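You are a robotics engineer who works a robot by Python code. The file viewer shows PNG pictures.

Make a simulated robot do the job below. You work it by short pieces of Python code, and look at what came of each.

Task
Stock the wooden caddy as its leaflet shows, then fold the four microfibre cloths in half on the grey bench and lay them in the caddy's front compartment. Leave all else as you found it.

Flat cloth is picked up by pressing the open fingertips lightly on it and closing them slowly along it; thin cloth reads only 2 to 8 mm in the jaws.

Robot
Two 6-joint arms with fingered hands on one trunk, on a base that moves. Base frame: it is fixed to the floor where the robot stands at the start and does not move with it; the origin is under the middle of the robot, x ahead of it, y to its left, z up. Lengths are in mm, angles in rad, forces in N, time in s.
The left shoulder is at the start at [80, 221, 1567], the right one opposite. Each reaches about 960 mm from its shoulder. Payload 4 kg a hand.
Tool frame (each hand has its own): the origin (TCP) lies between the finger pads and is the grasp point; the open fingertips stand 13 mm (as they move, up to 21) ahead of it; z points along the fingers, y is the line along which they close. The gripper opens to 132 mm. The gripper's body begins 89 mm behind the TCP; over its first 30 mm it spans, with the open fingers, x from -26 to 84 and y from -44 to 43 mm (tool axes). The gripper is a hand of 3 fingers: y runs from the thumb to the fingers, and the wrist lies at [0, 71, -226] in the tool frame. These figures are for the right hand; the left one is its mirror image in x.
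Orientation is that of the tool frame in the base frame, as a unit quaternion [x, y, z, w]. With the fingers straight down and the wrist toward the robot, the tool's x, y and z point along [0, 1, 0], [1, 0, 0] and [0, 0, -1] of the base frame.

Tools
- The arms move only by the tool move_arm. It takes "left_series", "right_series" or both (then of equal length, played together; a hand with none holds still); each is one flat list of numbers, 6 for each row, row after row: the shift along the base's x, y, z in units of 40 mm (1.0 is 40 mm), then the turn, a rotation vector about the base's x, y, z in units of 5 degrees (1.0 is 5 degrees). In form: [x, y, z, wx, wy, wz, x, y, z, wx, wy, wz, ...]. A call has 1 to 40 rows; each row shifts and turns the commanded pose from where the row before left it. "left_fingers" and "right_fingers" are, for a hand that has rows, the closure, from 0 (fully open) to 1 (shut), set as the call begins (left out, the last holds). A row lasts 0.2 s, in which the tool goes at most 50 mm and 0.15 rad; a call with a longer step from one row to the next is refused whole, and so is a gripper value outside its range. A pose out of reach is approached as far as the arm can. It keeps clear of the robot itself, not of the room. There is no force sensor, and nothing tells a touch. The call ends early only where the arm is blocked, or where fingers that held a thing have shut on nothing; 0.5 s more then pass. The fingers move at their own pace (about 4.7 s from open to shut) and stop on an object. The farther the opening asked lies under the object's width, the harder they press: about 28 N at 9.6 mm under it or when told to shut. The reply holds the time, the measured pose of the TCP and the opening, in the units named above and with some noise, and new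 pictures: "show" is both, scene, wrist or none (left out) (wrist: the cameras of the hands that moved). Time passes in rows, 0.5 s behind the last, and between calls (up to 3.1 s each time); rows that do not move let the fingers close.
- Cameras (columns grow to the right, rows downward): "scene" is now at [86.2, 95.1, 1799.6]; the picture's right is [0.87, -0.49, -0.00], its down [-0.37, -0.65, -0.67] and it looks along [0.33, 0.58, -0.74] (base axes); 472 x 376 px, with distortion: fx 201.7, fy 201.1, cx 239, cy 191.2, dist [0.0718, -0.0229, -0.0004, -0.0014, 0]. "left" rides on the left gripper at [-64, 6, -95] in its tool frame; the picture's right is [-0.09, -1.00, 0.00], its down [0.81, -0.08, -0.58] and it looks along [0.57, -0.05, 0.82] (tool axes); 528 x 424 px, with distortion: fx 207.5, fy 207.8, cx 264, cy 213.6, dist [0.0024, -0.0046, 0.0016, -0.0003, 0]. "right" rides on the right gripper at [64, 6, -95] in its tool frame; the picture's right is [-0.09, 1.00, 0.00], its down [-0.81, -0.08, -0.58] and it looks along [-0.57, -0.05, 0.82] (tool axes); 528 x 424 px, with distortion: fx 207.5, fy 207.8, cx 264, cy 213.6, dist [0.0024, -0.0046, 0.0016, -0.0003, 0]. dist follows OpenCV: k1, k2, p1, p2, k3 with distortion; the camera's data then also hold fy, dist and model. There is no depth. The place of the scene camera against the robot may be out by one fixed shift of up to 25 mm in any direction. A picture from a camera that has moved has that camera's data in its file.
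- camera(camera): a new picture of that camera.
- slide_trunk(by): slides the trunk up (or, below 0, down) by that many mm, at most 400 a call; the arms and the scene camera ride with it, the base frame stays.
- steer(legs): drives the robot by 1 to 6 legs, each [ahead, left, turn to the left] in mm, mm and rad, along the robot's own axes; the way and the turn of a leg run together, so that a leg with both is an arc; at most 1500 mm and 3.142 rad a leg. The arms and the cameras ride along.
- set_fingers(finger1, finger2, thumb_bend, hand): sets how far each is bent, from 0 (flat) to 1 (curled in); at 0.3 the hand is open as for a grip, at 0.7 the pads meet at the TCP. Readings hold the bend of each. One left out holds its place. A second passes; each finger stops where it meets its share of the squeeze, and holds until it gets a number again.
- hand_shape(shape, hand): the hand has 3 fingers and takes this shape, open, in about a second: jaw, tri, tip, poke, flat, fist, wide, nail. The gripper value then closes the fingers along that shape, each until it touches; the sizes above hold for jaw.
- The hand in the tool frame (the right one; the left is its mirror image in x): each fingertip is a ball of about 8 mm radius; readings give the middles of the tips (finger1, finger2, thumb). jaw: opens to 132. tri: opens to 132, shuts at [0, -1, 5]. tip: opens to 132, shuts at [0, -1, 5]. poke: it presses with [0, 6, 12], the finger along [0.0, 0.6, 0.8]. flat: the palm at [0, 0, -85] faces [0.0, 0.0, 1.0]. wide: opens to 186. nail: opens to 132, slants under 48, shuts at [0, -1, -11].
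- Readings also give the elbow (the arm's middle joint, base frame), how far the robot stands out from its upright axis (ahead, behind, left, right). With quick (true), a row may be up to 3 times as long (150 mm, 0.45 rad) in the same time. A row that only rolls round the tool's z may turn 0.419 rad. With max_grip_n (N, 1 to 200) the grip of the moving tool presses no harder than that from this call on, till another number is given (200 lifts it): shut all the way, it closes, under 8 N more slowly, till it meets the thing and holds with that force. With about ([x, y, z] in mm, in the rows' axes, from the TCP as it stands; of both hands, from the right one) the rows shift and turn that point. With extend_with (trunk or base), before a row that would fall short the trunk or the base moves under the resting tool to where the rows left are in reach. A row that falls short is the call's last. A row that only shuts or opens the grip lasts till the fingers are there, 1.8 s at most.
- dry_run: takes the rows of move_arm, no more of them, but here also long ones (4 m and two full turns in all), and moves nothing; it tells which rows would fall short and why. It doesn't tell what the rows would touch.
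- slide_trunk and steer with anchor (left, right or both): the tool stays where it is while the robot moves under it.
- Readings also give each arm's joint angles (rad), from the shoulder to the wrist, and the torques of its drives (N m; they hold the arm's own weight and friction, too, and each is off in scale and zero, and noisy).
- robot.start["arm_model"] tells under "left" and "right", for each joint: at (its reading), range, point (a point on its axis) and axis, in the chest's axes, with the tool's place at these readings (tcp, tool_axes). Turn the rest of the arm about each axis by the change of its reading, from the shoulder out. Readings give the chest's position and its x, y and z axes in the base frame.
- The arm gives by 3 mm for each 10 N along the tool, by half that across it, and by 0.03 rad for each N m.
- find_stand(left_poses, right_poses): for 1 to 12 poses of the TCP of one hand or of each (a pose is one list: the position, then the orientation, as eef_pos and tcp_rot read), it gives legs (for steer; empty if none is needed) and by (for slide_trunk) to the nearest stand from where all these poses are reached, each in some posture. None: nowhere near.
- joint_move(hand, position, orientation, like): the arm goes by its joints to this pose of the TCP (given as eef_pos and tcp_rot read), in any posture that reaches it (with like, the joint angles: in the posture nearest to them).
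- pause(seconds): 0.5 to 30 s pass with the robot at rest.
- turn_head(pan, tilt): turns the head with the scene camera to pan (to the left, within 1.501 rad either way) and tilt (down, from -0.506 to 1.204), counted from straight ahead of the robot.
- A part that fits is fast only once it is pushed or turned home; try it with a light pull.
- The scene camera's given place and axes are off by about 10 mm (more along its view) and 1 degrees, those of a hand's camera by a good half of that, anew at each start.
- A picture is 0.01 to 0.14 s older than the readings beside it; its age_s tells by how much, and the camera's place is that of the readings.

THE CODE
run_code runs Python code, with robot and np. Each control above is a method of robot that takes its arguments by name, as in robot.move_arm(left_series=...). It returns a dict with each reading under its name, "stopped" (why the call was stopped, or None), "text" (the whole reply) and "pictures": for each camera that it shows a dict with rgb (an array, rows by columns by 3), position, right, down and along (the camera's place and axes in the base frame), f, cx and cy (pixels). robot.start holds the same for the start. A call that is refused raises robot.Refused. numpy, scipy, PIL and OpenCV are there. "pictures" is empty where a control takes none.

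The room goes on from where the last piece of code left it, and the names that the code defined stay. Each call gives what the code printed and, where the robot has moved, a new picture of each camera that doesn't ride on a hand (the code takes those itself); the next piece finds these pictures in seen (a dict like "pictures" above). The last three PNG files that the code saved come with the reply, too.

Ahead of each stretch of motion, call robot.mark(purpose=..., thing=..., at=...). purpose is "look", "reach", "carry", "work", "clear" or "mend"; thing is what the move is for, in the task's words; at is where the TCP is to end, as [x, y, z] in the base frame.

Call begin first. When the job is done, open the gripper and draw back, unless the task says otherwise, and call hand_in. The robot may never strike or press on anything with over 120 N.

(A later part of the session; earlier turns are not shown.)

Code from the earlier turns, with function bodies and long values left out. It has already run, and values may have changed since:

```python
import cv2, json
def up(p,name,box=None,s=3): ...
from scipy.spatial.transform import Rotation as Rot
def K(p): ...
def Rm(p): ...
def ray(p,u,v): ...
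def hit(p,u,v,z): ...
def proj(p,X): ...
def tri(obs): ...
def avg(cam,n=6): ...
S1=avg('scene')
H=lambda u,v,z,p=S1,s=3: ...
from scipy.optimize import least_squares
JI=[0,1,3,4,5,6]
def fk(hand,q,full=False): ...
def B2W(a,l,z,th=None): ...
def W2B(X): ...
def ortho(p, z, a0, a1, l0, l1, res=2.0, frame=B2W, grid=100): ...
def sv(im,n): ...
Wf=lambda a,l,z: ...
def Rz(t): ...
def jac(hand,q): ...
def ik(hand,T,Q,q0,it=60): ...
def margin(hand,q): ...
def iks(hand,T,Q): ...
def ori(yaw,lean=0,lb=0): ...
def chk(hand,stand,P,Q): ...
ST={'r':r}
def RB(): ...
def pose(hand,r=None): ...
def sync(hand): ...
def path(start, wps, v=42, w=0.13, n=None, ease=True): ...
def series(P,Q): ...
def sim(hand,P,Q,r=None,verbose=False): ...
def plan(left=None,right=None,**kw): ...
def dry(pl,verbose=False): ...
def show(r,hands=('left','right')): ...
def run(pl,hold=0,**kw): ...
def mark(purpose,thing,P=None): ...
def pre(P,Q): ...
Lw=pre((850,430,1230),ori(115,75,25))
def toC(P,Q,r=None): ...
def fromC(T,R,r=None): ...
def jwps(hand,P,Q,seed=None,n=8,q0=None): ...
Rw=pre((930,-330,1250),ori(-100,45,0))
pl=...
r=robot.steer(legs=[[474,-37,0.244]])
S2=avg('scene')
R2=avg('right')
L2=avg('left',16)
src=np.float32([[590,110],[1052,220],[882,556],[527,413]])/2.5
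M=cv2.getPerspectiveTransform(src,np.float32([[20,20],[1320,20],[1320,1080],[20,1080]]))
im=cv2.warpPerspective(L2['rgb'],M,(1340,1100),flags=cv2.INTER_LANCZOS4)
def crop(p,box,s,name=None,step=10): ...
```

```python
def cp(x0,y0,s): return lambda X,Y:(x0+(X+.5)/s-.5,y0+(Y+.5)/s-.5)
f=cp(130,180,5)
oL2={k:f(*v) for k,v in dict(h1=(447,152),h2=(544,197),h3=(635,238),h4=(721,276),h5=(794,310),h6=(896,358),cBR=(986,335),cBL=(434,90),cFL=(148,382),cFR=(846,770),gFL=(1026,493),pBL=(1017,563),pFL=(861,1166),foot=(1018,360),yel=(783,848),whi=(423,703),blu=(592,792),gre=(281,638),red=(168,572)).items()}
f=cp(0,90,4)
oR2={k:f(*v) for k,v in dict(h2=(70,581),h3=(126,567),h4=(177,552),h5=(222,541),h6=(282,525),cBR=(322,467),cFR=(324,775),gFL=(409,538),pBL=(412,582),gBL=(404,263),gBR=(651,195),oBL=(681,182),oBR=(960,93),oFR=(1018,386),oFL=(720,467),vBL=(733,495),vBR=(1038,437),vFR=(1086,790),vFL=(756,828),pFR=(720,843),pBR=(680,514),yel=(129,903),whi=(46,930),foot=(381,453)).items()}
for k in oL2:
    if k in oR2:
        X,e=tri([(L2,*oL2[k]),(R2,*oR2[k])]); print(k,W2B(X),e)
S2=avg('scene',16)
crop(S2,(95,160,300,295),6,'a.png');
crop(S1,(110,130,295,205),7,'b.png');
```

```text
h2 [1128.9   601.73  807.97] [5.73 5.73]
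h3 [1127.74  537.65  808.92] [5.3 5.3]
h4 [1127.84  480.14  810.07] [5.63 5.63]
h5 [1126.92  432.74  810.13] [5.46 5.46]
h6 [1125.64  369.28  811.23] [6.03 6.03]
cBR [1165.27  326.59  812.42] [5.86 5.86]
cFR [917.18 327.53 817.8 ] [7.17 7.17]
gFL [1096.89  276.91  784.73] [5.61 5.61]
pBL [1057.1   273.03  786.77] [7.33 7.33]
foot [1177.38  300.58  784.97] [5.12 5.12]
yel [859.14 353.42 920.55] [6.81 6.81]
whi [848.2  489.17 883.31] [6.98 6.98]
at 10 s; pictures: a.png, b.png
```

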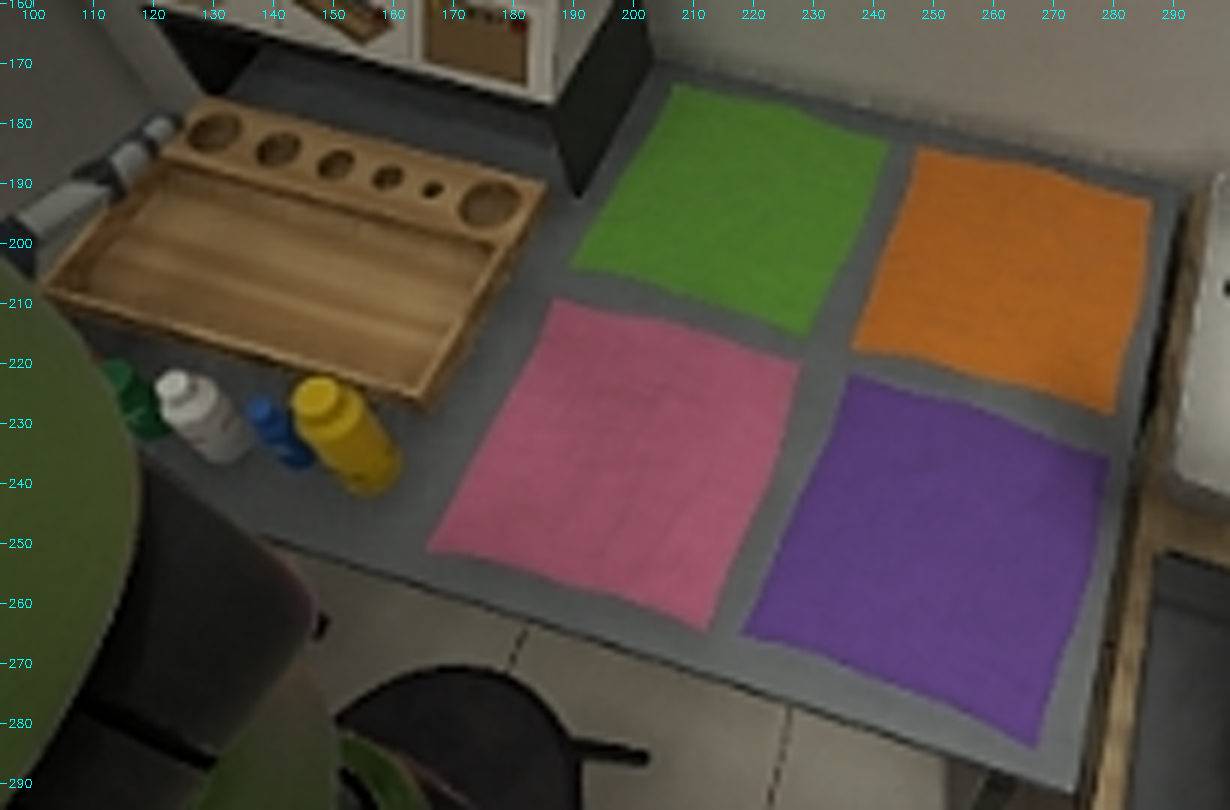

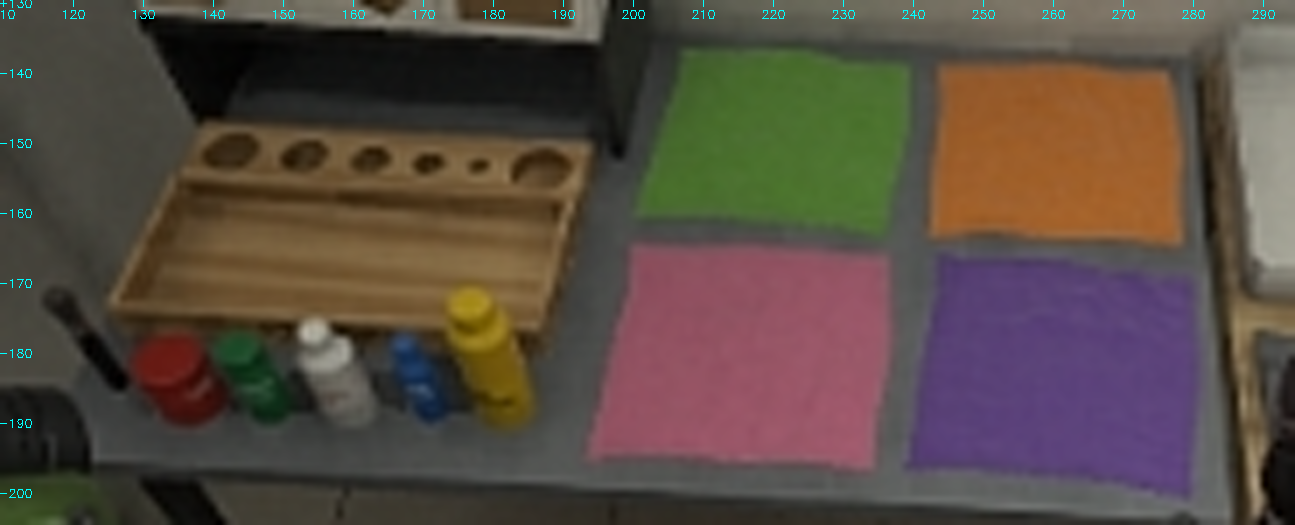

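```python
f=cp(95,160,6)
oS2={k:f(*v) for k,v in dict(h1=(215,131),h2=(278,149),h3=(336,164),h4=(387,177),h5=(432,189),h6=(489,204),cBR=(547,183),cBL=(204,96),cFL=(42,288),cFR=(424,402),gFL=(571,266),gBL=(677,85),gBR=(890,144),gFR=(808,338),pBL=(555,298),pBR=(801,364),pFR=(708,631),pFL=(426,550),oBL=(919,147),oBR=(1152,200),oFR=(1114,415),oFL=(852,350),vBL=(850,374),vBR=(1109,458),vFR=(1037,748),vFL=(743,633),yel=(316,395),whi=(172,383),blu=(260,408),foot=(578,198)).items()}
f=cp(110,130,7)
oS1={k:f(*v) for k,v in dict(h1=(231,151),h2=(304,156),h3=(370,159),h4=(428,163),h5=(479,166),h6=(541,168),cBR=(594,141),cBL=(202,121),cFL=(108,303),cFR=(545,330),gFL=(636,216),gBL=(683,48),gBR=(911,63),gFR=(887,235),pBL=(632,244),pBR=(889,255),pFR=(873,470),pFL=(587,459),oBL=(939,64),oBR=(1171,71),oFR=(1184,245),oFL=(930,236),vBL=(938,254),vBR=(1195,278),vFR=(1191,499),vFL=(906,467),yel=(469,302),whi=(313,330),blu=(403,344),gre=(238,346),red=(170,357),bru=(57,297)).items()}
VIEWS=[('scene',S1,oS1,.6),('scene',S2,oS2,.4),('left',L2,oL2,.3),('right',R2,oR2,.4)]
CAL={c:np.zeros(6) for c in('scene','left','right')}
def fix(p,cam,cal=None):
    c=CAL[cam] if cal is None else cal; R=Rm(p); q=dict(p)
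    q['position']=p['position']+R@c[:3]; R2_=R@Rot.from_rotvec(c[3:]).as_matrix()
    q['right'],q['down'],q['along']=R2_.T; return q
PT={}
def bundle(verbose=True,extra=None):
    global PT
    cnt={}
    for c,p,o,s in VIEWS:
        for k in o: cnt[k]=cnt.get(k,0)+1
    names=[k for k in cnt if cnt[k]>=2]
    X0=[PT[k] if k in PT else W2B(tri([(fix(p,c),*o[k]) for c,p,o,s in VIEWS if k in o])[0]) for k in names]
    cams=['scene','left','right']
    cl=[i for i,k in enumerate(names) if k[0] in 'gpov' and k[1:] in('FL','FR','BL','BR')]
    hs_=[i for i,k in enumerate(names) if k in('h1','h2','h3','h4','h5','h6','cBR','cBL')]
    nv=len(VIEWS)
    def res(x):
        cal={c:x[6*i:6*i+6]*[1,1,1,.001,.001,.001] for i,c in enumerate(cams)}
        X=x[18+6*nv:].reshape(-1,3); XW=X@RB().T; out=[]
        for j,(c,p,o,s) in enumerate(VIEWS):
            e=x[18+6*j:24+6*j]
            q=fix(p,c,cal[c]+e*[1,1,1,.001,.001,.001]); idx=[i for i,k in enumerate(names) if k in o]
            out.append(((proj(q,XW[idx])-np.array([o[names[i]] for i in idx]))/s).ravel())
            out.append(e/([4,4,4,4,4,4] if j==0 else [2,2,2,2,2,2] if c=='scene' else [.7,.7,.7,1.5,1.5,1.5]))
        out.append(x[:6]/[15,15,15,12,12,12]); out.append(x[6:12]/[4,4,4,7,7,7]); out.append(x[12:18]/[4,4,4,7,7,7])
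        out.append((X[cl,2]-X[cl,2].mean())/.7); out.append((X[hs_,2]-X[hs_,2].mean())/.3)
        if extra: out.append(extra(dict(zip(names,X)),cal))
        return np.concatenate(out)
    x0=np.r_[np.concatenate([CAL[c]*[1,1,1,1000,1000,1000] for c in cams]),np.zeros(6*nv),np.ravel(X0)]
    s=least_squares(res,x0,loss='soft_l1',f_scale=2)
    for i,c in enumerate(cams): CAL[c]=s.x[6*i:6*i+6]*[1,1,1,.001,.001,.001]
    X=s.x[18+6*nv:].reshape(-1,3); PT=dict(zip(names,X))
    sd=np.sqrt(np.diag(np.linalg.inv(s.jac.T@s.jac)))
    print('rms',np.sqrt(np.mean(s.fun**2)),'max',np.abs(s.fun).max())
    for i,c in enumerate(cams): print(c,s.x[6*i:6*i+6],sd[6*i:6*i+6])
    if verbose:
        for k,x,d in zip(names,X,sd[18+6*nv:].reshape(-1,3)):
            if verbose is True or k in verbose: print(k,x,d)
    return s
s=bundle()
```

```text
rms 0.4243104880779462 max 2.3578606873170926
scene [  8.3   -7.65  -7.12  -2.54   4.01 -18.09] [5.79 6.03 5.8  5.21 4.97 4.39]
left [-0.26 -0.43  7.33  3.61 -3.85 -1.24] [3.66 3.47 4.34 5.25 5.32 4.5 ]
right [  0.61   3.04  -4.39 -10.64   2.57   0.85] [3.73 3.8  3.97 5.07 3.6  4.34]
h1 [1122.35  671.59  812.16] [5.94 6.89 6.01]
h2 [1121.69  601.6   812.17] [5.74 6.23 6.02]
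h3 [1121.43  539.05  812.16] [5.6  5.74 6.01]
h4 [1122.02  483.05  812.18] [5.5  5.35 6.01]
h5 [1121.43  436.13  812.14] [5.41 5.06 6.  ]
h6 [1120.7   374.02  812.16] [5.31 4.72 6.  ]
cBR [1160.8   332.03  812.15] [5.49 4.6  6.  ]
cBL [1162.06  708.73  812.17] [6.33 7.34 6.01]
cFL [916.29 711.2  817.39] [ 5.68  8.84 10.78]
cFR [913.85 331.76 819.29] [4.44 4.27 5.8 ]
gFL [1093.22  282.62  784.67] [5.12 4.4  5.97]
gBL [1340.34  270.29  784.95] [6.91 5.08 5.98]
gBR [1331.54   25.01  784.92] [6.71 4.19 5.98]
gFR [1083.99   35.9   784.91] [5.4  4.09 5.98]
pBL [1053.53  278.83  785.3 ] [4.93 4.33 5.96]
pBR [1056.12   32.8   784.9 ] [4.79 3.71 5.97]
pFR [807.73  30.82 784.94] [4.18 3.66 5.96]
pFL [802.69 277.86 784.9 ] [4.33 4.15 5.97]
oBL [1334.97   -4.14  784.96] [6.73 4.16 5.98]
oBR [1337.37 -251.29  784.94] [6.89 4.47 5.98]
oFR [1089.55 -251.9   784.98] [5.03 4.09 5.98]
oFL [1084.93   -6.47  784.94] [4.93 3.7  5.98]
vBL [1060.49  -13.8   784.9 ] [4.8  3.66 5.98]
vBR [1048.05 -258.15  784.89] [4.81 4.06 5.98]
vFR [ 799.54 -242.95  784.78] [4.28 3.91 5.97]
vFL [813.71   1.82 784.85] [4.17 3.61 5.96]
yel [856.37 357.15 923.65] [4.12 4.06 5.17]
whi [845.02 489.42 888.83] [4.37 4.84 5.7 ]
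blu [850.   421.36 875.44] [4.32 4.45 6.49]
gre [842.37 556.29 867.68] [4.62 5.86 9.11]
red [845.05 623.53 844.04] [4.82 6.85 9.48]
foot [1173.3   306.59  783.93] [5.59 4.64 6.22]
at 10 s; pictures: none, as the robot has not moved
```

```python
Lc=fix(L2,'left')
def ell_hole(p,c,r0,z=None):
    # fit a circle to the dark/bright edge round c (bench frame)
    z=c[2] if z is None else z; g=cv2.cvtColor(p['rgb'],cv2.COLOR_RGB2GRAY).astype(np.float32)
    c=np.array(c[:2],float)
    for it in range(3):
        th=np.linspace(0,2*np.pi,72,endpoint=False); rr=np.arange(r0-6,r0+6,.2)
        X=np.stack([c[0]+np.outer(np.cos(th),rr),c[1]+np.outer(np.sin(th),rr),np.full((72,len(rr)),z)],-1)
        uv=proj(p,X.reshape(-1,3)@RB().T).reshape(72,-1,2).astype(np.float32)
        I=cv2.remap(g,uv[...,0],uv[...,1],cv2.INTER_CUBIC); I=cv2.GaussianBlur(I,(0,0),2,sigmaY=.5); D=np.gradient(I,axis=1)
        k=D.argmax(1); w=D.max(1); E=X[np.arange(72),k,:2]
        s=least_squares(lambda x:(np.linalg.norm(E-x[:2],axis=1)-x[2])*np.sqrt(np.maximum(w,0)/w.max()),[*c,r0],loss='cauchy',f_scale=.5)
        c=s.x[:2];r0=s.x[2]
    return c,2*r0
for k,r0 in zip(range(1,7),(26,22,18,14,9,28)): print(k,ell_hole(Lc,PT['h%d'%k],r0))
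def circ(c,r,n=48): t=np.linspace(0,2*np.pi,n); return np.c_[c[0]+r*np.cos(t),c[1]+r*np.sin(t),np.full(n,c[2])]
def overlay(p,box,s,curves,name=None,col=(255,0,255)):
    im=crop(p,box,s)
    for X in curves:
        X=np.atleast_2d(X); uv=(proj(p,X@RB().T)-box[:2]+.5)*s-.5
        if len(uv)==1: cv2.circle(im,tuple(int(x) for x in uv[0].round()),2,col,-1)
        else: cv2.polylines(im,[(uv*16).round().astype(np.int32)],False,col,1,cv2.LINE_AA,4)
    if name: sv(im,name)
    return im
ZB=784
IT={'yel':[(23,0),(23,112),(15,139.5)],'whi':[(19,0),(19,82),(10,105)],'blu':[(12,0),(12,68),(7.5,91)],'gre':[(15,0),(15.5,83)],'red':[(26,0),(26,60)]}
cv=[circ((*PT[k][:2],ZB+h),r) for k in IT for r,h in IT[k]]
overlay(Lc,(130,255,310,385),7,cv,'a.png');
overlay(fix(R2,'right'),(0,280,110,340),10,cv,'b.png');
overlay(fix(S1,'scene'),(110,160,195,200),14,cv,'c.png');
for z in (ZB,): print('brush foot',W2B(hit(Lc,152.5,282.5,z)),W2B(hit(fix(S1,'scene'),126.5,184,z)))
print('leaflet',[W2B(tri([(Lc,*a),(fix(S2,'scene'),*b)])[0]) for a,b in [((590/2.5,110/2.5),(339/3,312/3)),((1052/2.5,220/2.5),(568/3,362/3)),((882/2.5,556/2.5),(562/3,532/3)),((527/2.5,413/2.5),(357/3,483/3))]])
```

```text
1 (array([1122.42,  671.37]), np.float64(51.71021150155218))
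2 (array([1121.98,  601.55]), np.float64(44.3992716018912))
3 (array([1121.82,  538.99]), np.float64(37.19514703914176))
4 (array([1121.52,  482.83]), np.float64(30.558030432371407))
5 (array([1121.87,  435.86]), np.float64(19.630492693080587))
6 (array([1121.55,  374.47]), np.float64(58.34446101808125))
brush foot [862.36 694.74 784.  ] [858.06 697.75 784.  ]
leaflet [array([1326.05,  723.73, 1185.19]), array([1324.87,  307.42, 1186.62]), array([1177.78,  306.22,  923.44]), array([1170.12,  719.49,  930.16])]
at 10 s; pictures: a.png, b.png, c.png
```

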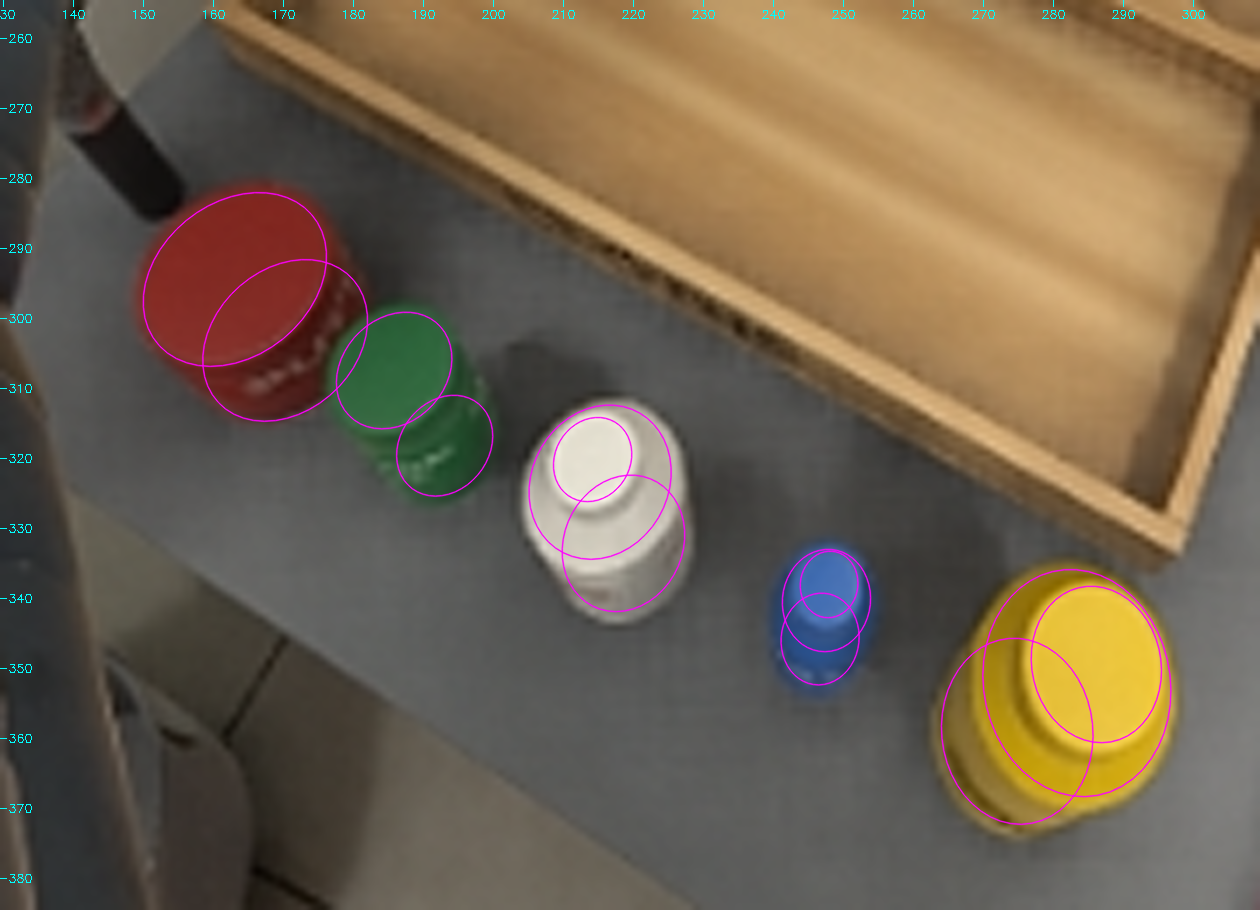

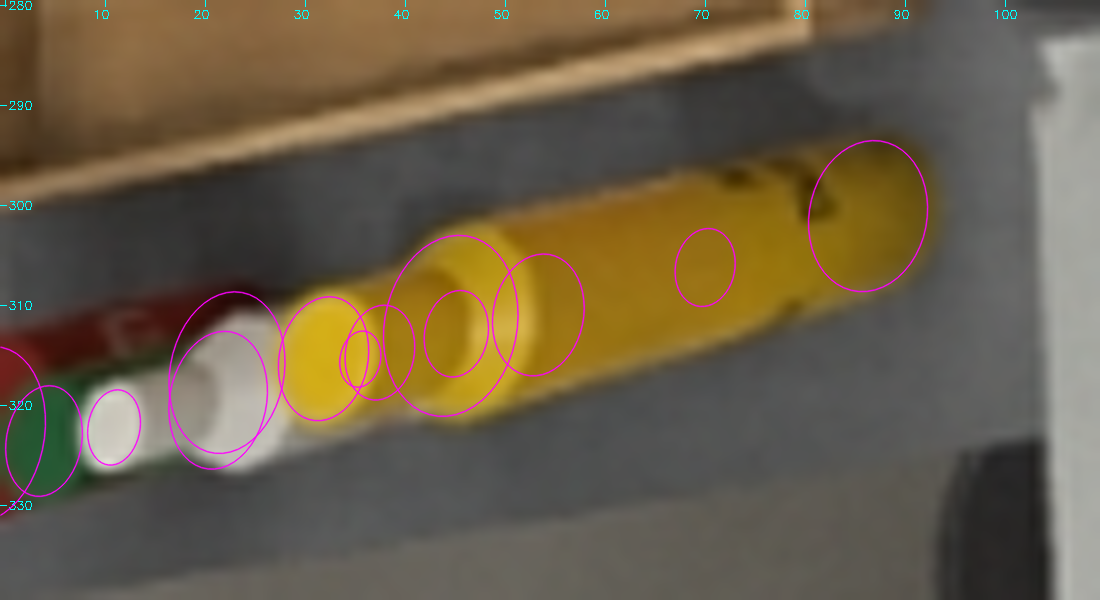

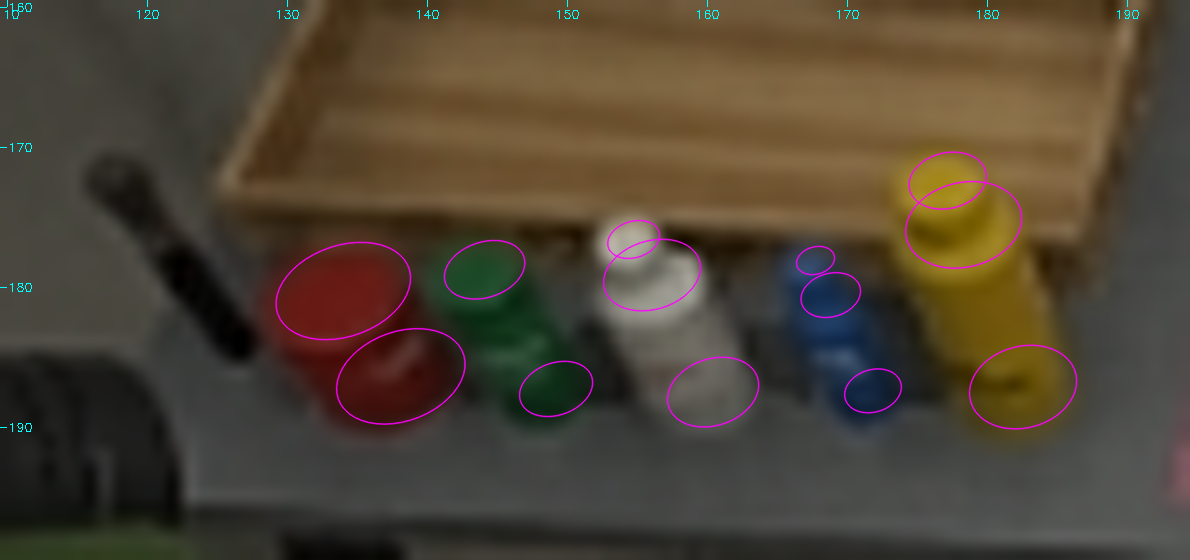

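```python
PT['bru']=np.array([861,696,895.])
ITEM={'yel':dict(h='h1',g=88,d=49),'whi':dict(h='h2',g=64,d=42),'gre':dict(h='h3',g=64,d=35),'blu':dict(h='h4',g=56,d=28),'bru':dict(h='h5',g=60,d=17),'red':dict(h='h6',g=48,d=56)}
def G(b,phi): return ori(b+90,phi,b)
def solve(hand,P,Q,zt,seed=[1.2,.4,0,1.6,1.1,-1.3,.8]):
    r=dict(ST['r']); r['chest position']=[*r['chest position'][:2],zt]
    q,e=ik(hand,*toC(P,Q,r),seed); pts=jac(hand,q)[3]
    return q,e,[fromC(p,np.eye(3),r)[0] for p in pts]
for zt in (1230,1280):
  for b,phi in ((45,68),(55,65)):
    print(zt,b,phi)
    for k,v in ITEM.items():
        s=''
        for P in ([*PT[k][:2],ZB+v['g']],[*PT[v['h']][:2],ZB+v['g']+5]):
            q,e,pts=solve('left',P,G(b,phi),zt); s+=' | e%.0f m%.2f %s el%s'%(e,margin('left',q),q[JI],pts[2].round())
        print(' ',k,s)
```

```text
1230 45 68
  yel  | e0 m0.29 [ 1.34 -0.32  2.27  1.11 -1.28  0.78] el[527. -44. 862.] | e0 m0.54 [ 1.15  0.9   0.58  1.27 -0.93  0.36] el[ 736.  294. 1029.]
  whi  | e0 m0.36 [ 1.51 -0.    1.91  1.19 -1.41  0.66] el[568.  66. 855.] | e0 m0.78 [ 1.09  0.64  0.99  1.15 -0.93  0.57] el[714. 231. 953.]
  gre  | e0 m0.32 [ 1.55  0.17  1.71  1.21 -1.43  0.62] el[578. 127. 867.] | e0 m0.85 [ 1.02  0.48  1.26  1.04 -0.91  0.73] el[696. 184. 916.]
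  blu  | e0 m0.43 [ 1.44 -0.18  2.06  1.17 -1.34  0.67] el[550.   2. 855.] | e0 m0.92 [ 0.95  0.36  1.43  0.97 -0.88  0.83] el[679. 146. 893.]
  bru  | e0 m0.30 [ 1.56  0.57  1.09  1.25 -1.38  0.41] el[601. 260. 935.] | e0 m0.99 [ 0.88  0.27  1.56  0.88 -0.85  0.93] el[664. 119. 880.]
  red  | e0 m0.30 [ 1.57  0.34  1.42  1.24 -1.41  0.5 ] el[587. 188. 890.] | e0 m0.90 [ 0.77  0.17  1.67  0.79 -0.78  1.03] el[641.  86. 867.]
1230 55 65
  yel  | e0 m0.23 [ 1.2  -0.35  2.33  0.89 -1.08  1.01] el[510. -50. 865.] | e0 m0.71 [ 1.1   0.83  0.75  1.08 -0.78  0.66] el[ 741.  271. 1006.]
  whi  | e0 m0.44 [ 1.42 -0.05  1.99  1.04 -1.23  0.85] el[565.  47. 854.] | e0 m0.84 [ 1.03  0.61  1.08  0.94 -0.77  0.85] el[720. 215. 945.]
  gre  | e0 m0.39 [ 1.48  0.11  1.81  1.07 -1.27  0.8 ] el[580. 107. 862.] | e0 m0.91 [ 0.95  0.46  1.32  0.81 -0.78  1.02] el[703. 172. 913.]
  blu  | e0 m0.43 [ 1.33 -0.22  2.13  1.   -1.15  0.87] el[541. -12. 856.] | e0 m0.99 [ 0.87  0.36  1.46  0.7  -0.75  1.14] el[686. 137. 893.]
  bru  | e0 m0.35 [ 1.51  0.49  1.25  1.14 -1.22  0.62] el[607. 235. 918.] | e0 m0.98 [ 0.8   0.28  1.59  0.59 -0.75  1.26] el[672. 111. 881.]
  red  | e0 m0.36 [ 1.51  0.28  1.54  1.12 -1.25  0.69] el[591. 165. 880.] | e0 m0.88 [ 0.69  0.18  1.68  0.45 -0.69  1.4 ] el[651.  81. 869.]
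1280 45 68
  yel  | e0 m0.42 [ 1.34 -0.35  2.15  1.15 -1.22  0.63] el[523. -54. 915.] | e11 m0.10 [ 1.15  1.05  0.14  1.5  -0.86 -0.  ] el[ 751.  315. 1128.]
  whi  | e0 m0.36 [ 1.51 -0.02  1.78  1.22 -1.36  0.53] el[566.  58. 905.] | e0 m0.77 [ 1.09  0.67  0.8   1.27 -0.87  0.37] el[ 718.  237. 1010.]
  gre  | e0 m0.32 [ 1.55  0.15  1.58  1.24 -1.39  0.48] el[577. 121. 915.] | e0 m0.85 [ 1.02  0.48  1.12  1.15 -0.85  0.56] el[696. 184. 966.]
  blu  | e0 m0.43 [ 1.44 -0.2   1.93  1.21 -1.29  0.53] el[548.  -4. 905.] | e0 m0.92 [ 0.95  0.35  1.29  1.08 -0.8   0.66] el[678. 145. 942.]
  bru  | e0 m0.30 [ 1.56  0.59  0.92  1.28 -1.33  0.26] el[602. 265. 989.] | e0 m0.99 [ 0.88  0.26  1.43  0.99 -0.77  0.78] el[661. 116. 928.]
  red  | e0 m0.30 [ 1.57  0.34  1.28  1.26 -1.37  0.36] el[587. 187. 939.] | e0 m1.03 [ 0.77  0.15  1.54  0.91 -0.68  0.87] el[638.  83. 916.]
1280 55 65
  yel  | e0 m0.36 [ 1.2  -0.39  2.21  0.96 -0.99  0.86] el[504. -61. 919.] | e0 m0.43 [ 1.1   0.9   0.47  1.29 -0.7   0.37] el[ 750.  283. 1078.]
  whi  | e0 m0.44 [ 1.42 -0.08  1.87  1.09 -1.16  0.71] el[562.  38. 904.] | e0 m0.84 [ 1.03  0.62  0.91  1.09 -0.69  0.65] el[723. 218. 999.]
  gre  | e0 m0.39 [ 1.48  0.09  1.69  1.12 -1.2   0.66] el[578.  99. 911.] | e0 m0.91 [ 0.95  0.46  1.18  0.93 -0.69  0.86] el[701. 170. 962.]
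  blu  | e0 m0.53 [ 1.33 -0.24  2.01  1.06 -1.07  0.72] el[537. -20. 907.] | e0 m0.99 [ 0.87  0.35  1.33  0.82 -0.65  0.99] el[683. 134. 941.]
  bru  | e0 m0.35 [ 1.51  0.49  1.1   1.19 -1.16  0.47] el[607. 235. 968.] | e0 m1.07 [ 0.8   0.26  1.46  0.69 -0.63  1.13] el[667. 108. 928.]
  red  | e0 m0.36 [ 1.51  0.27  1.41  1.16 -1.19  0.55] el[590. 162. 929.] | e0 m1.01 [ 0.69  0.17  1.56  0.55 -0.57  1.29] el[646.  79. 917.]
at 10 s; pictures: none, as the robot has not moved
```

```python
def eb(b): return np.array([np.cos(np.radians(b)),np.sin(np.radians(b)),0])
UP=np.array([0,0,1.])
QY=G(50,67)
Pg=np.array([*PT['yel'][:2],ZB+88]); Ppre=Pg-70*eb(50)+60*UP
pl=plan(left=[(Ppre+305*UP,QY)]); res,q=sim('left',*pl['left'])
assert res[:,0].max()<1
mark('reach','yellow bottle',Ppre)
r=run(pl,left_fingers=0.42)
L3=avg('left')
r=robot.slide_trunk(by=-305); ST['r']=r; sync('left');sync('right'); show(r)
print(r['left_fingertips'],r['left_bend'])
L4=avg('left',8); R4=avg('right',8); S4=avg('scene',8)
crop(L3,(0,0,528,424),2,'a.png',20);crop(L4,(0,0,528,424),2.5,'b.png',20);crop(R4,(0,0,528,424),2,'c.png',20);
```

```text
left rows 5 err 0.1 margin 0.06 step 0.16 elbow z 1191 end q [ 1.36 -0.53  2.5   1.06 -1.25  0.84]
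t 12.0 stopped None chest z 1567.3
left [ 813.79  302.16 1236.9 ] err [ 2.42 -1.37 -0.1 ] rot err [ 0.02  0.08 -0.11] gap 72.3 q [ 1.37 -0.54  2.51  1.07 -1.26  0.83] tq [ 0.04 -3.07  7.59  0.83  0.48 -0.53]
t 16.1 stopped None chest z 1262.2
left [813.42 302.32 932.8 ] err [0. 0. 0.] rot err [0. 0. 0.] gap 76.0 q [ 1.38 -0.54  2.51  1.07 -1.26  0.83] tq [ 0.51 -2.79  7.64  0.84  0.45 -0.51]
right [ 926.71 -337.9   946.8 ] err [0. 0. 0.] rot err [0. 0. 0.] gap 131.8 q [-0.17 -0.1   2.45  0.69 -1.45  1.7 ] tq [-1.93  9.23  3.28  0.41  0.68 -0.06]
[[-11.7, 46.3, 4.9], [11.9, 46.4, 4.6], [0.1, -47.5, 4.4]] [0.47, 0.47, 0.47]
at 16 s; pictures: scene, a.png, b.png, c.png
```

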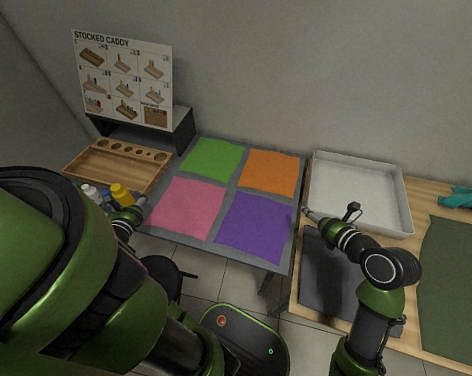

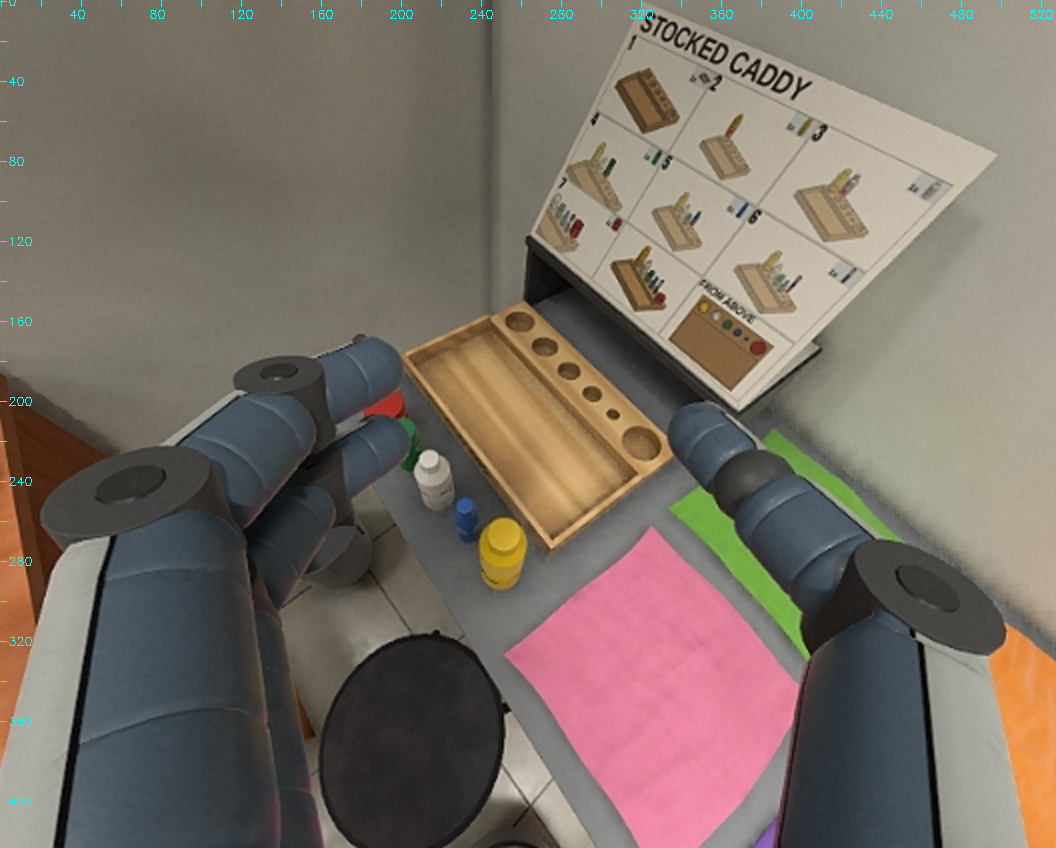

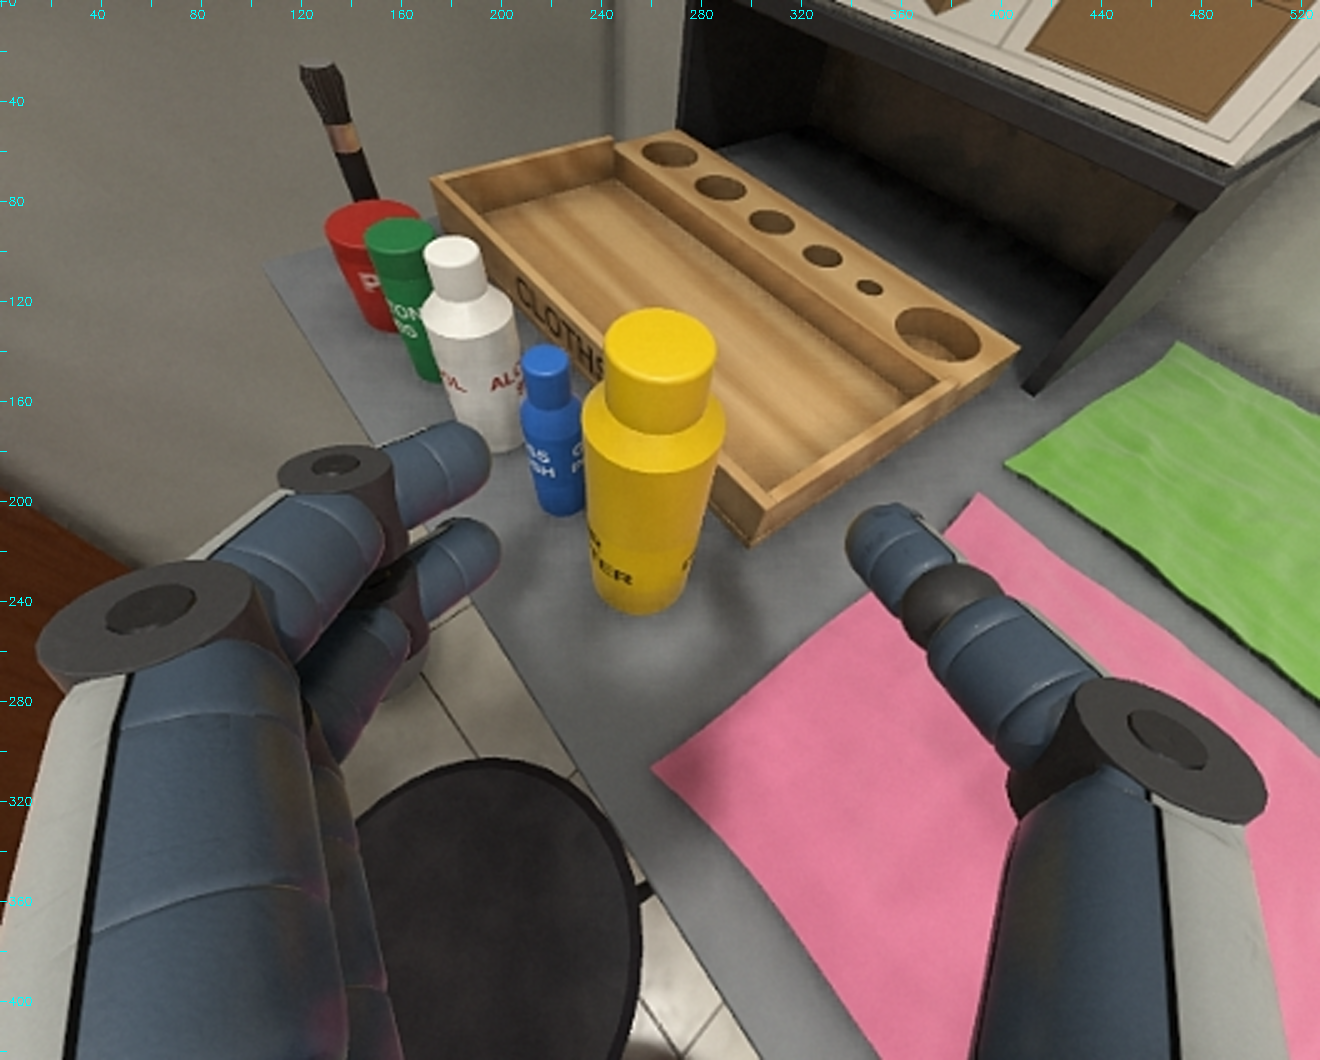

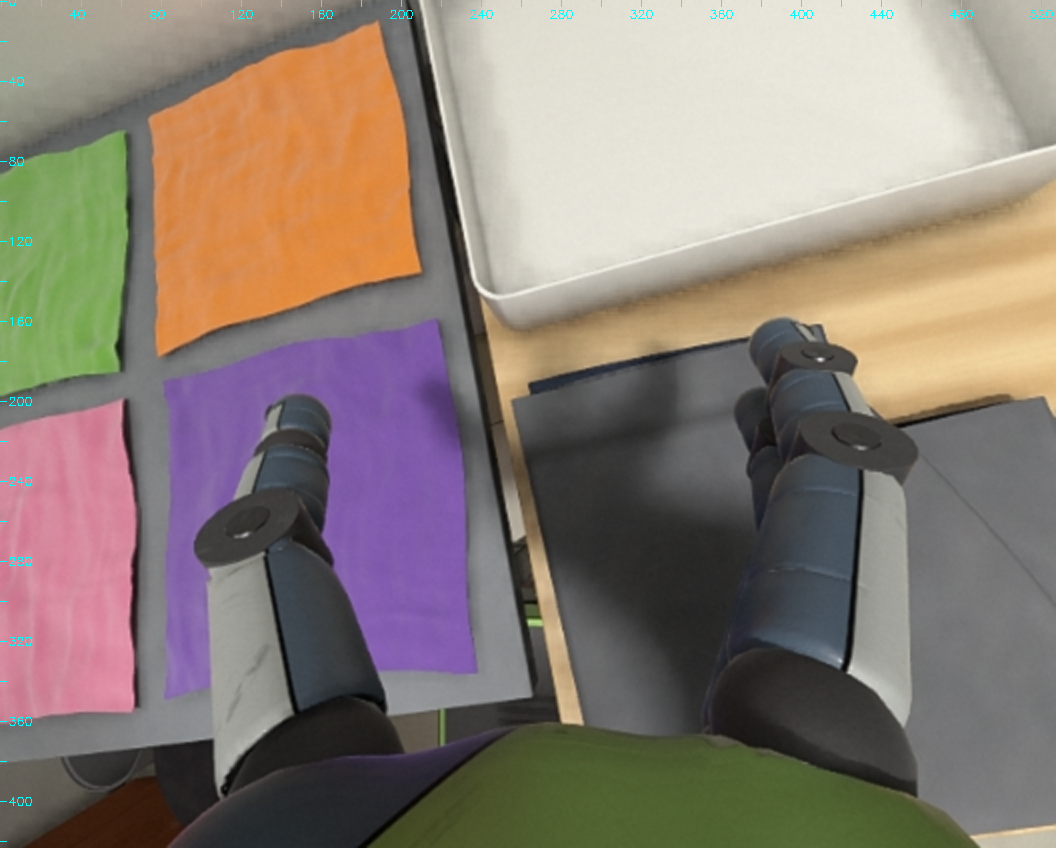

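```python
def sc(d,s,x0=0,y0=0): f=cp(x0,y0,s); return {k:f(*v) for k,v in d.items()}
oL3=sc(dict(cBL=(527,302),cFL=(403,354),gFL=(669,508),pBL=(652,527),pFL=(504,655),gBL=(773,430),yel=(505,534),whi=(429,461),blu=(465,507)),2)
oL4=sc(dict(cBL=(679,130),cBR=(1021,348),cFL=(431,179),cFR=(765,509),gFL=(1004,464),gBL=(1178,342),pBL=(979,492),pFL=(651,768),yel=(661,343),whi=(452,252),blu=(546,360),gre=(400,236),bru=(321,67),foot=(1031,395)),2.5)
oR4=sc(dict(gBR=(126,130),gFR=(120,372),oBL=(149,118),oBR=(379,21),oFR=(421,273),oFL=(159,357),vBL=(164,381),vBR=(438,320),vFR=(477,673),vFL=(166,699),pBR=(125,398),pFR=(134,711)),2)
HR=dict(h1=26,h2=22.2,h3=18.6,h4=15.3,h5=9.8,h6=29.2)
def holeobs(p,cam,keys,o,guess=None):
    q=fix(p,cam)
    for k in keys:
        c0=PT[k].copy()
        if guess: c0=W2B(hit(q,*guess[k],c0[2]))
        c,d=ell_hole(q,c0,HR[k]); o[k]=tuple(proj(q,B2W(*c,PT[k][2]))[0]); print(k,c,round(d,1),end='; ')
    print()
holeobs(L2,'left',HR,oL2)
holeobs(L3,'left',HR,oL3,sc(dict(h1=(519,320),h2=(544,346),h3=(568,370),h4=(592,394),h5=(613,414),h6=(641,443)),2))
holeobs(L4,'left',HR,oL4,sc(dict(h1=(669,154),h2=(720,188),h3=(771,222),h4=(822,256),h5=(869,288),h6=(937,334)),2.5))
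VIEWS+=[('left',L3,oL3,.35),('left',L4,oL4,.35),('right',R4,oR4,.4)]
s=bundle()
crop(L4,(100,15,320,255),5,'a.png');crop(L4,(250,0,528,200),4.5,'b.png');
```

```text
h1 [1122.42  671.37] 51.7; h2 [1121.98  601.55] 44.4; h3 [1121.82  538.99] 37.2; h4 [1121.59  482.8 ] 30.6; h5 [1121.87  435.86] 19.6; h6 [1121.55  374.47] 58.3; 
h1 [1123.73  671.53] 51.3; h2 [1123.21  601.47] 44.1; h3 [1123.19  538.71] 37.4; h4 [1123.14  482.81] 30.7; h5 [1123.37  435.45] 19.9; h6 [1122.84  374.25] 58.6; 
h1 [1119.85  667.62] 51.0; h2 [1119.98  598.49] 43.9; h3 [1119.85  536.17] 37.3; h4 [1119.88  480.67] 30.5; h5 [1119.99  434.19] 19.4; h6 [1119.81  373.51] 58.2; 
rms 0.5696956090977818 max 2.432129317287952
scene [  7.87  -5.69 -10.36  -1.84   5.14 -16.67] [5.1  5.32 4.91 4.19 4.22 4.03]
left [-1.25  0.08  9.22  4.79 -6.    0.07] [2.22 2.66 3.74 2.   3.07 3.71]
right [  1.46   1.17  -6.   -12.12   5.1    2.33] [2.68 2.86 3.89 2.58 2.5  3.97]
h1 [1125.65  676.77  806.74] [3.63 2.86 4.1 ]
h2 [1125.19  606.06  806.74] [3.35 2.68 4.09]
h3 [1124.84  542.67  806.74] [3.15 2.54 4.09]
h4 [1124.83  486.22  806.75] [2.99 2.44 4.09]
h5 [1124.68  438.68  806.75] [2.86 2.37 4.09]
h6 [1124.3   376.94  806.74] [2.71 2.29 4.08]
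cBR [1163.69  333.97  806.73] [2.7  2.31 4.08]
cBL [1165.92  712.68  806.7 ] [3.84 2.99 4.1 ]
cFL [918.11 716.   812.91] [3.54 3.12 4.26]
cFR [914.32 334.98 814.8 ] [2.49 2.25 4.08]
gFL [1095.7   284.52  778.67] [2.58 2.22 4.08]
gBL [1343.93  271.96  779.21] [3.04 2.62 4.11]
gBR [1336.35   23.74  779.24] [2.95 2.79 4.11]
gFR [1084.31   35.77  779.31] [2.47 2.51 4.1 ]
pBL [1056.27  280.47  780.6 ] [2.54 2.2  4.09]
pBR [1058.79   32.05  778.99] [2.4  2.43 4.1 ]
pFR [807.19  31.66 779.42] [2.34 2.54 4.07]
pFL [803.1  279.35 779.16] [2.43 2.31 4.08]
oBL [1339.1    -4.85  779.36] [2.96 2.78 4.11]
oBR [1341.51 -254.02  779.32] [3.32 2.92 4.09]
oFR [1090.93 -253.69  779.36] [2.74 2.55 4.1 ]
oFL [1086.92   -6.45  779.38] [2.43 2.41 4.1 ]
vBL [1062.97  -12.18  779.87] [2.41 2.47 4.11]
vBR [1048.98 -260.51  779.22] [2.69 2.53 4.1 ]
vFR [ 798.96 -245.27  779.  ] [2.63 2.58 4.1 ]
vFL [812.54   1.89 779.24] [2.35 2.5  4.08]
yel [856.9  359.21 919.93] [2.45 2.24 3.93]
whi [845.63 491.66 885.4 ] [2.77 2.45 3.99]
blu [850.44 423.51 871.83] [2.61 2.35 4.  ]
gre [843.29 560.33 861.23] [2.97 2.61 4.06]
red [845.7  627.09 840.17] [3.36 4.57 8.6 ]
bru [864.8  700.39 891.5 ] [3.6  5.28 4.29]
foot [1176.64  309.78  776.33] [2.84 2.35 4.17]
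at 16 s; pictures: a.png, b.png
```

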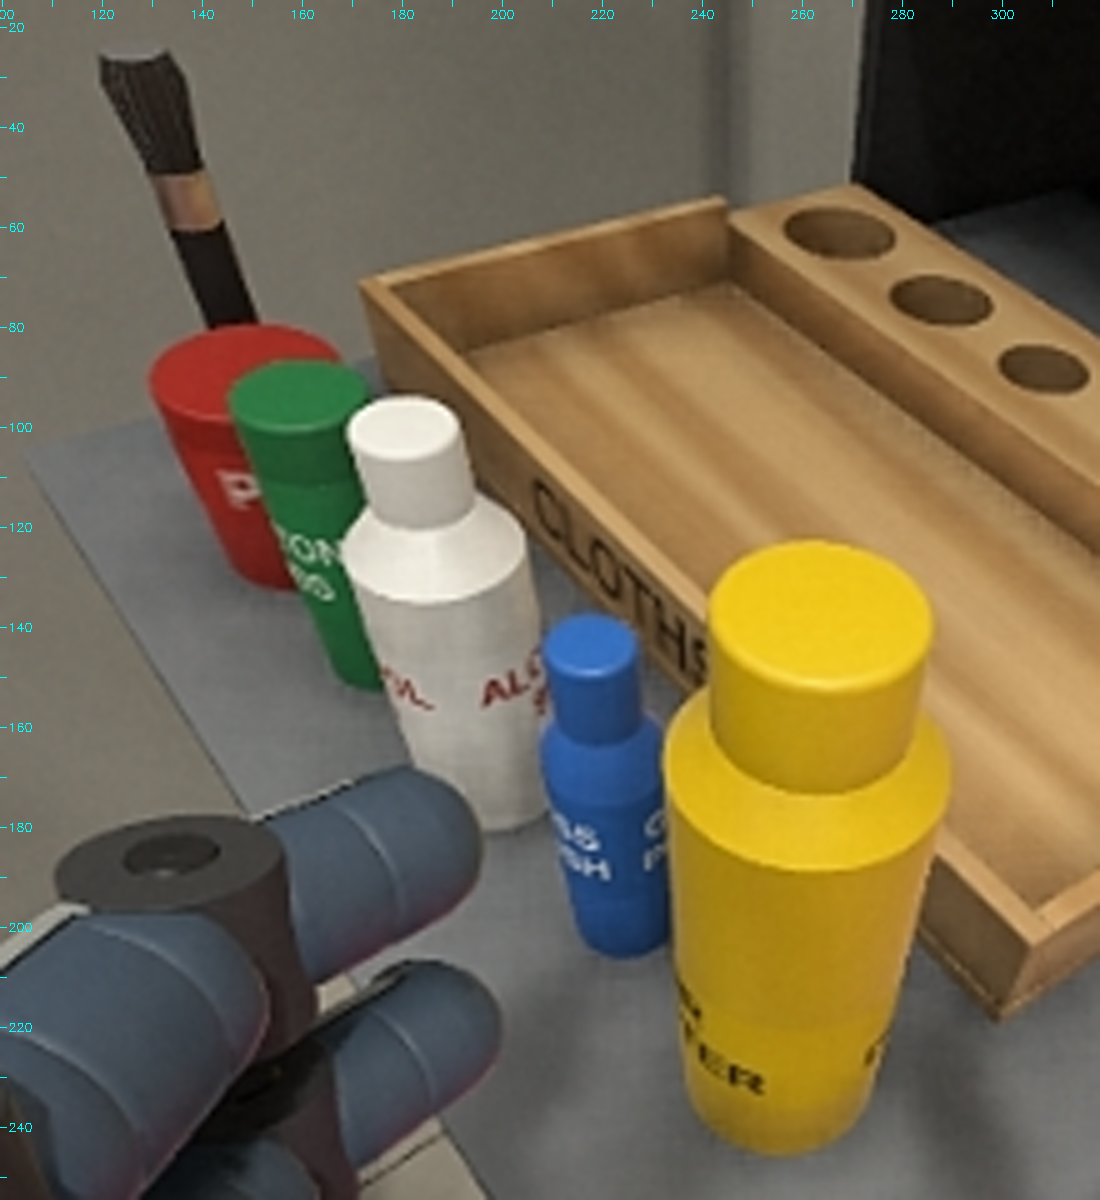

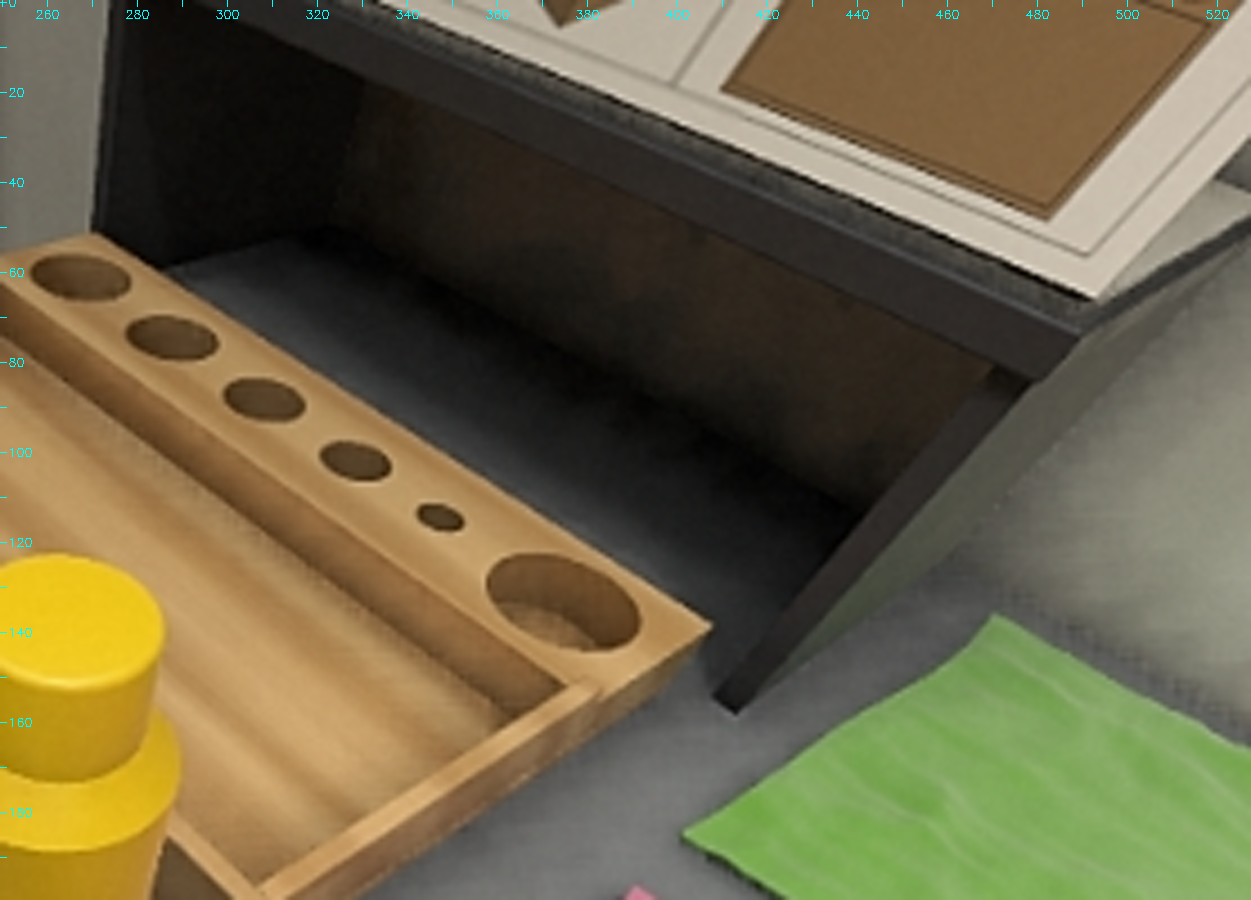

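```python
def sph(p,C,rad):
    # silhouette of a ball (bench frame)
    o=W2B(p['position']); d=C-o; D=np.linalg.norm(d); d/=D; u=np.cross(d,[.1,.2,1]);u/=np.linalg.norm(u);v=np.cross(d,u)
    t=np.linspace(0,2*np.pi,48); return o+d*(D-rad**2/D)+rad*np.sqrt(1-(rad/D)**2)*(np.outer(np.cos(t),u)+np.outer(np.sin(t),v))
def tips(hand,r=None):
    r=r or ST['r']; P,Q=pose(hand,r); return P+np.array(r[hand+'_fingertips'])@Q.T
ims=[]
for q in (L4,fix(L4,'left')):
    ims.append(overlay(q,(150,155,390,240),5,[sph(q,c,8) for c in tips('left')]))
sv(np.vstack(ims),'a.png')
ims=[]
for q in (R4,fix(R4,'right')):
    ims.append(overlay(q,(120,150,420,235),4,[sph(q,c,8) for c in tips('right')]))
sv(np.vstack(ims),'b.png')
P,Q=pose('left'); print(Q.T@(W2B(L4['position'])-P), Q.T@RB().T@Rm(L4))
```

```text
[-62.58   5.86 -95.69] [[-0.09  0.82  0.57]
 [-1.   -0.07 -0.05]
 [-0.   -0.57  0.82]]
at 16 s; pictures: a.png, b.png
```

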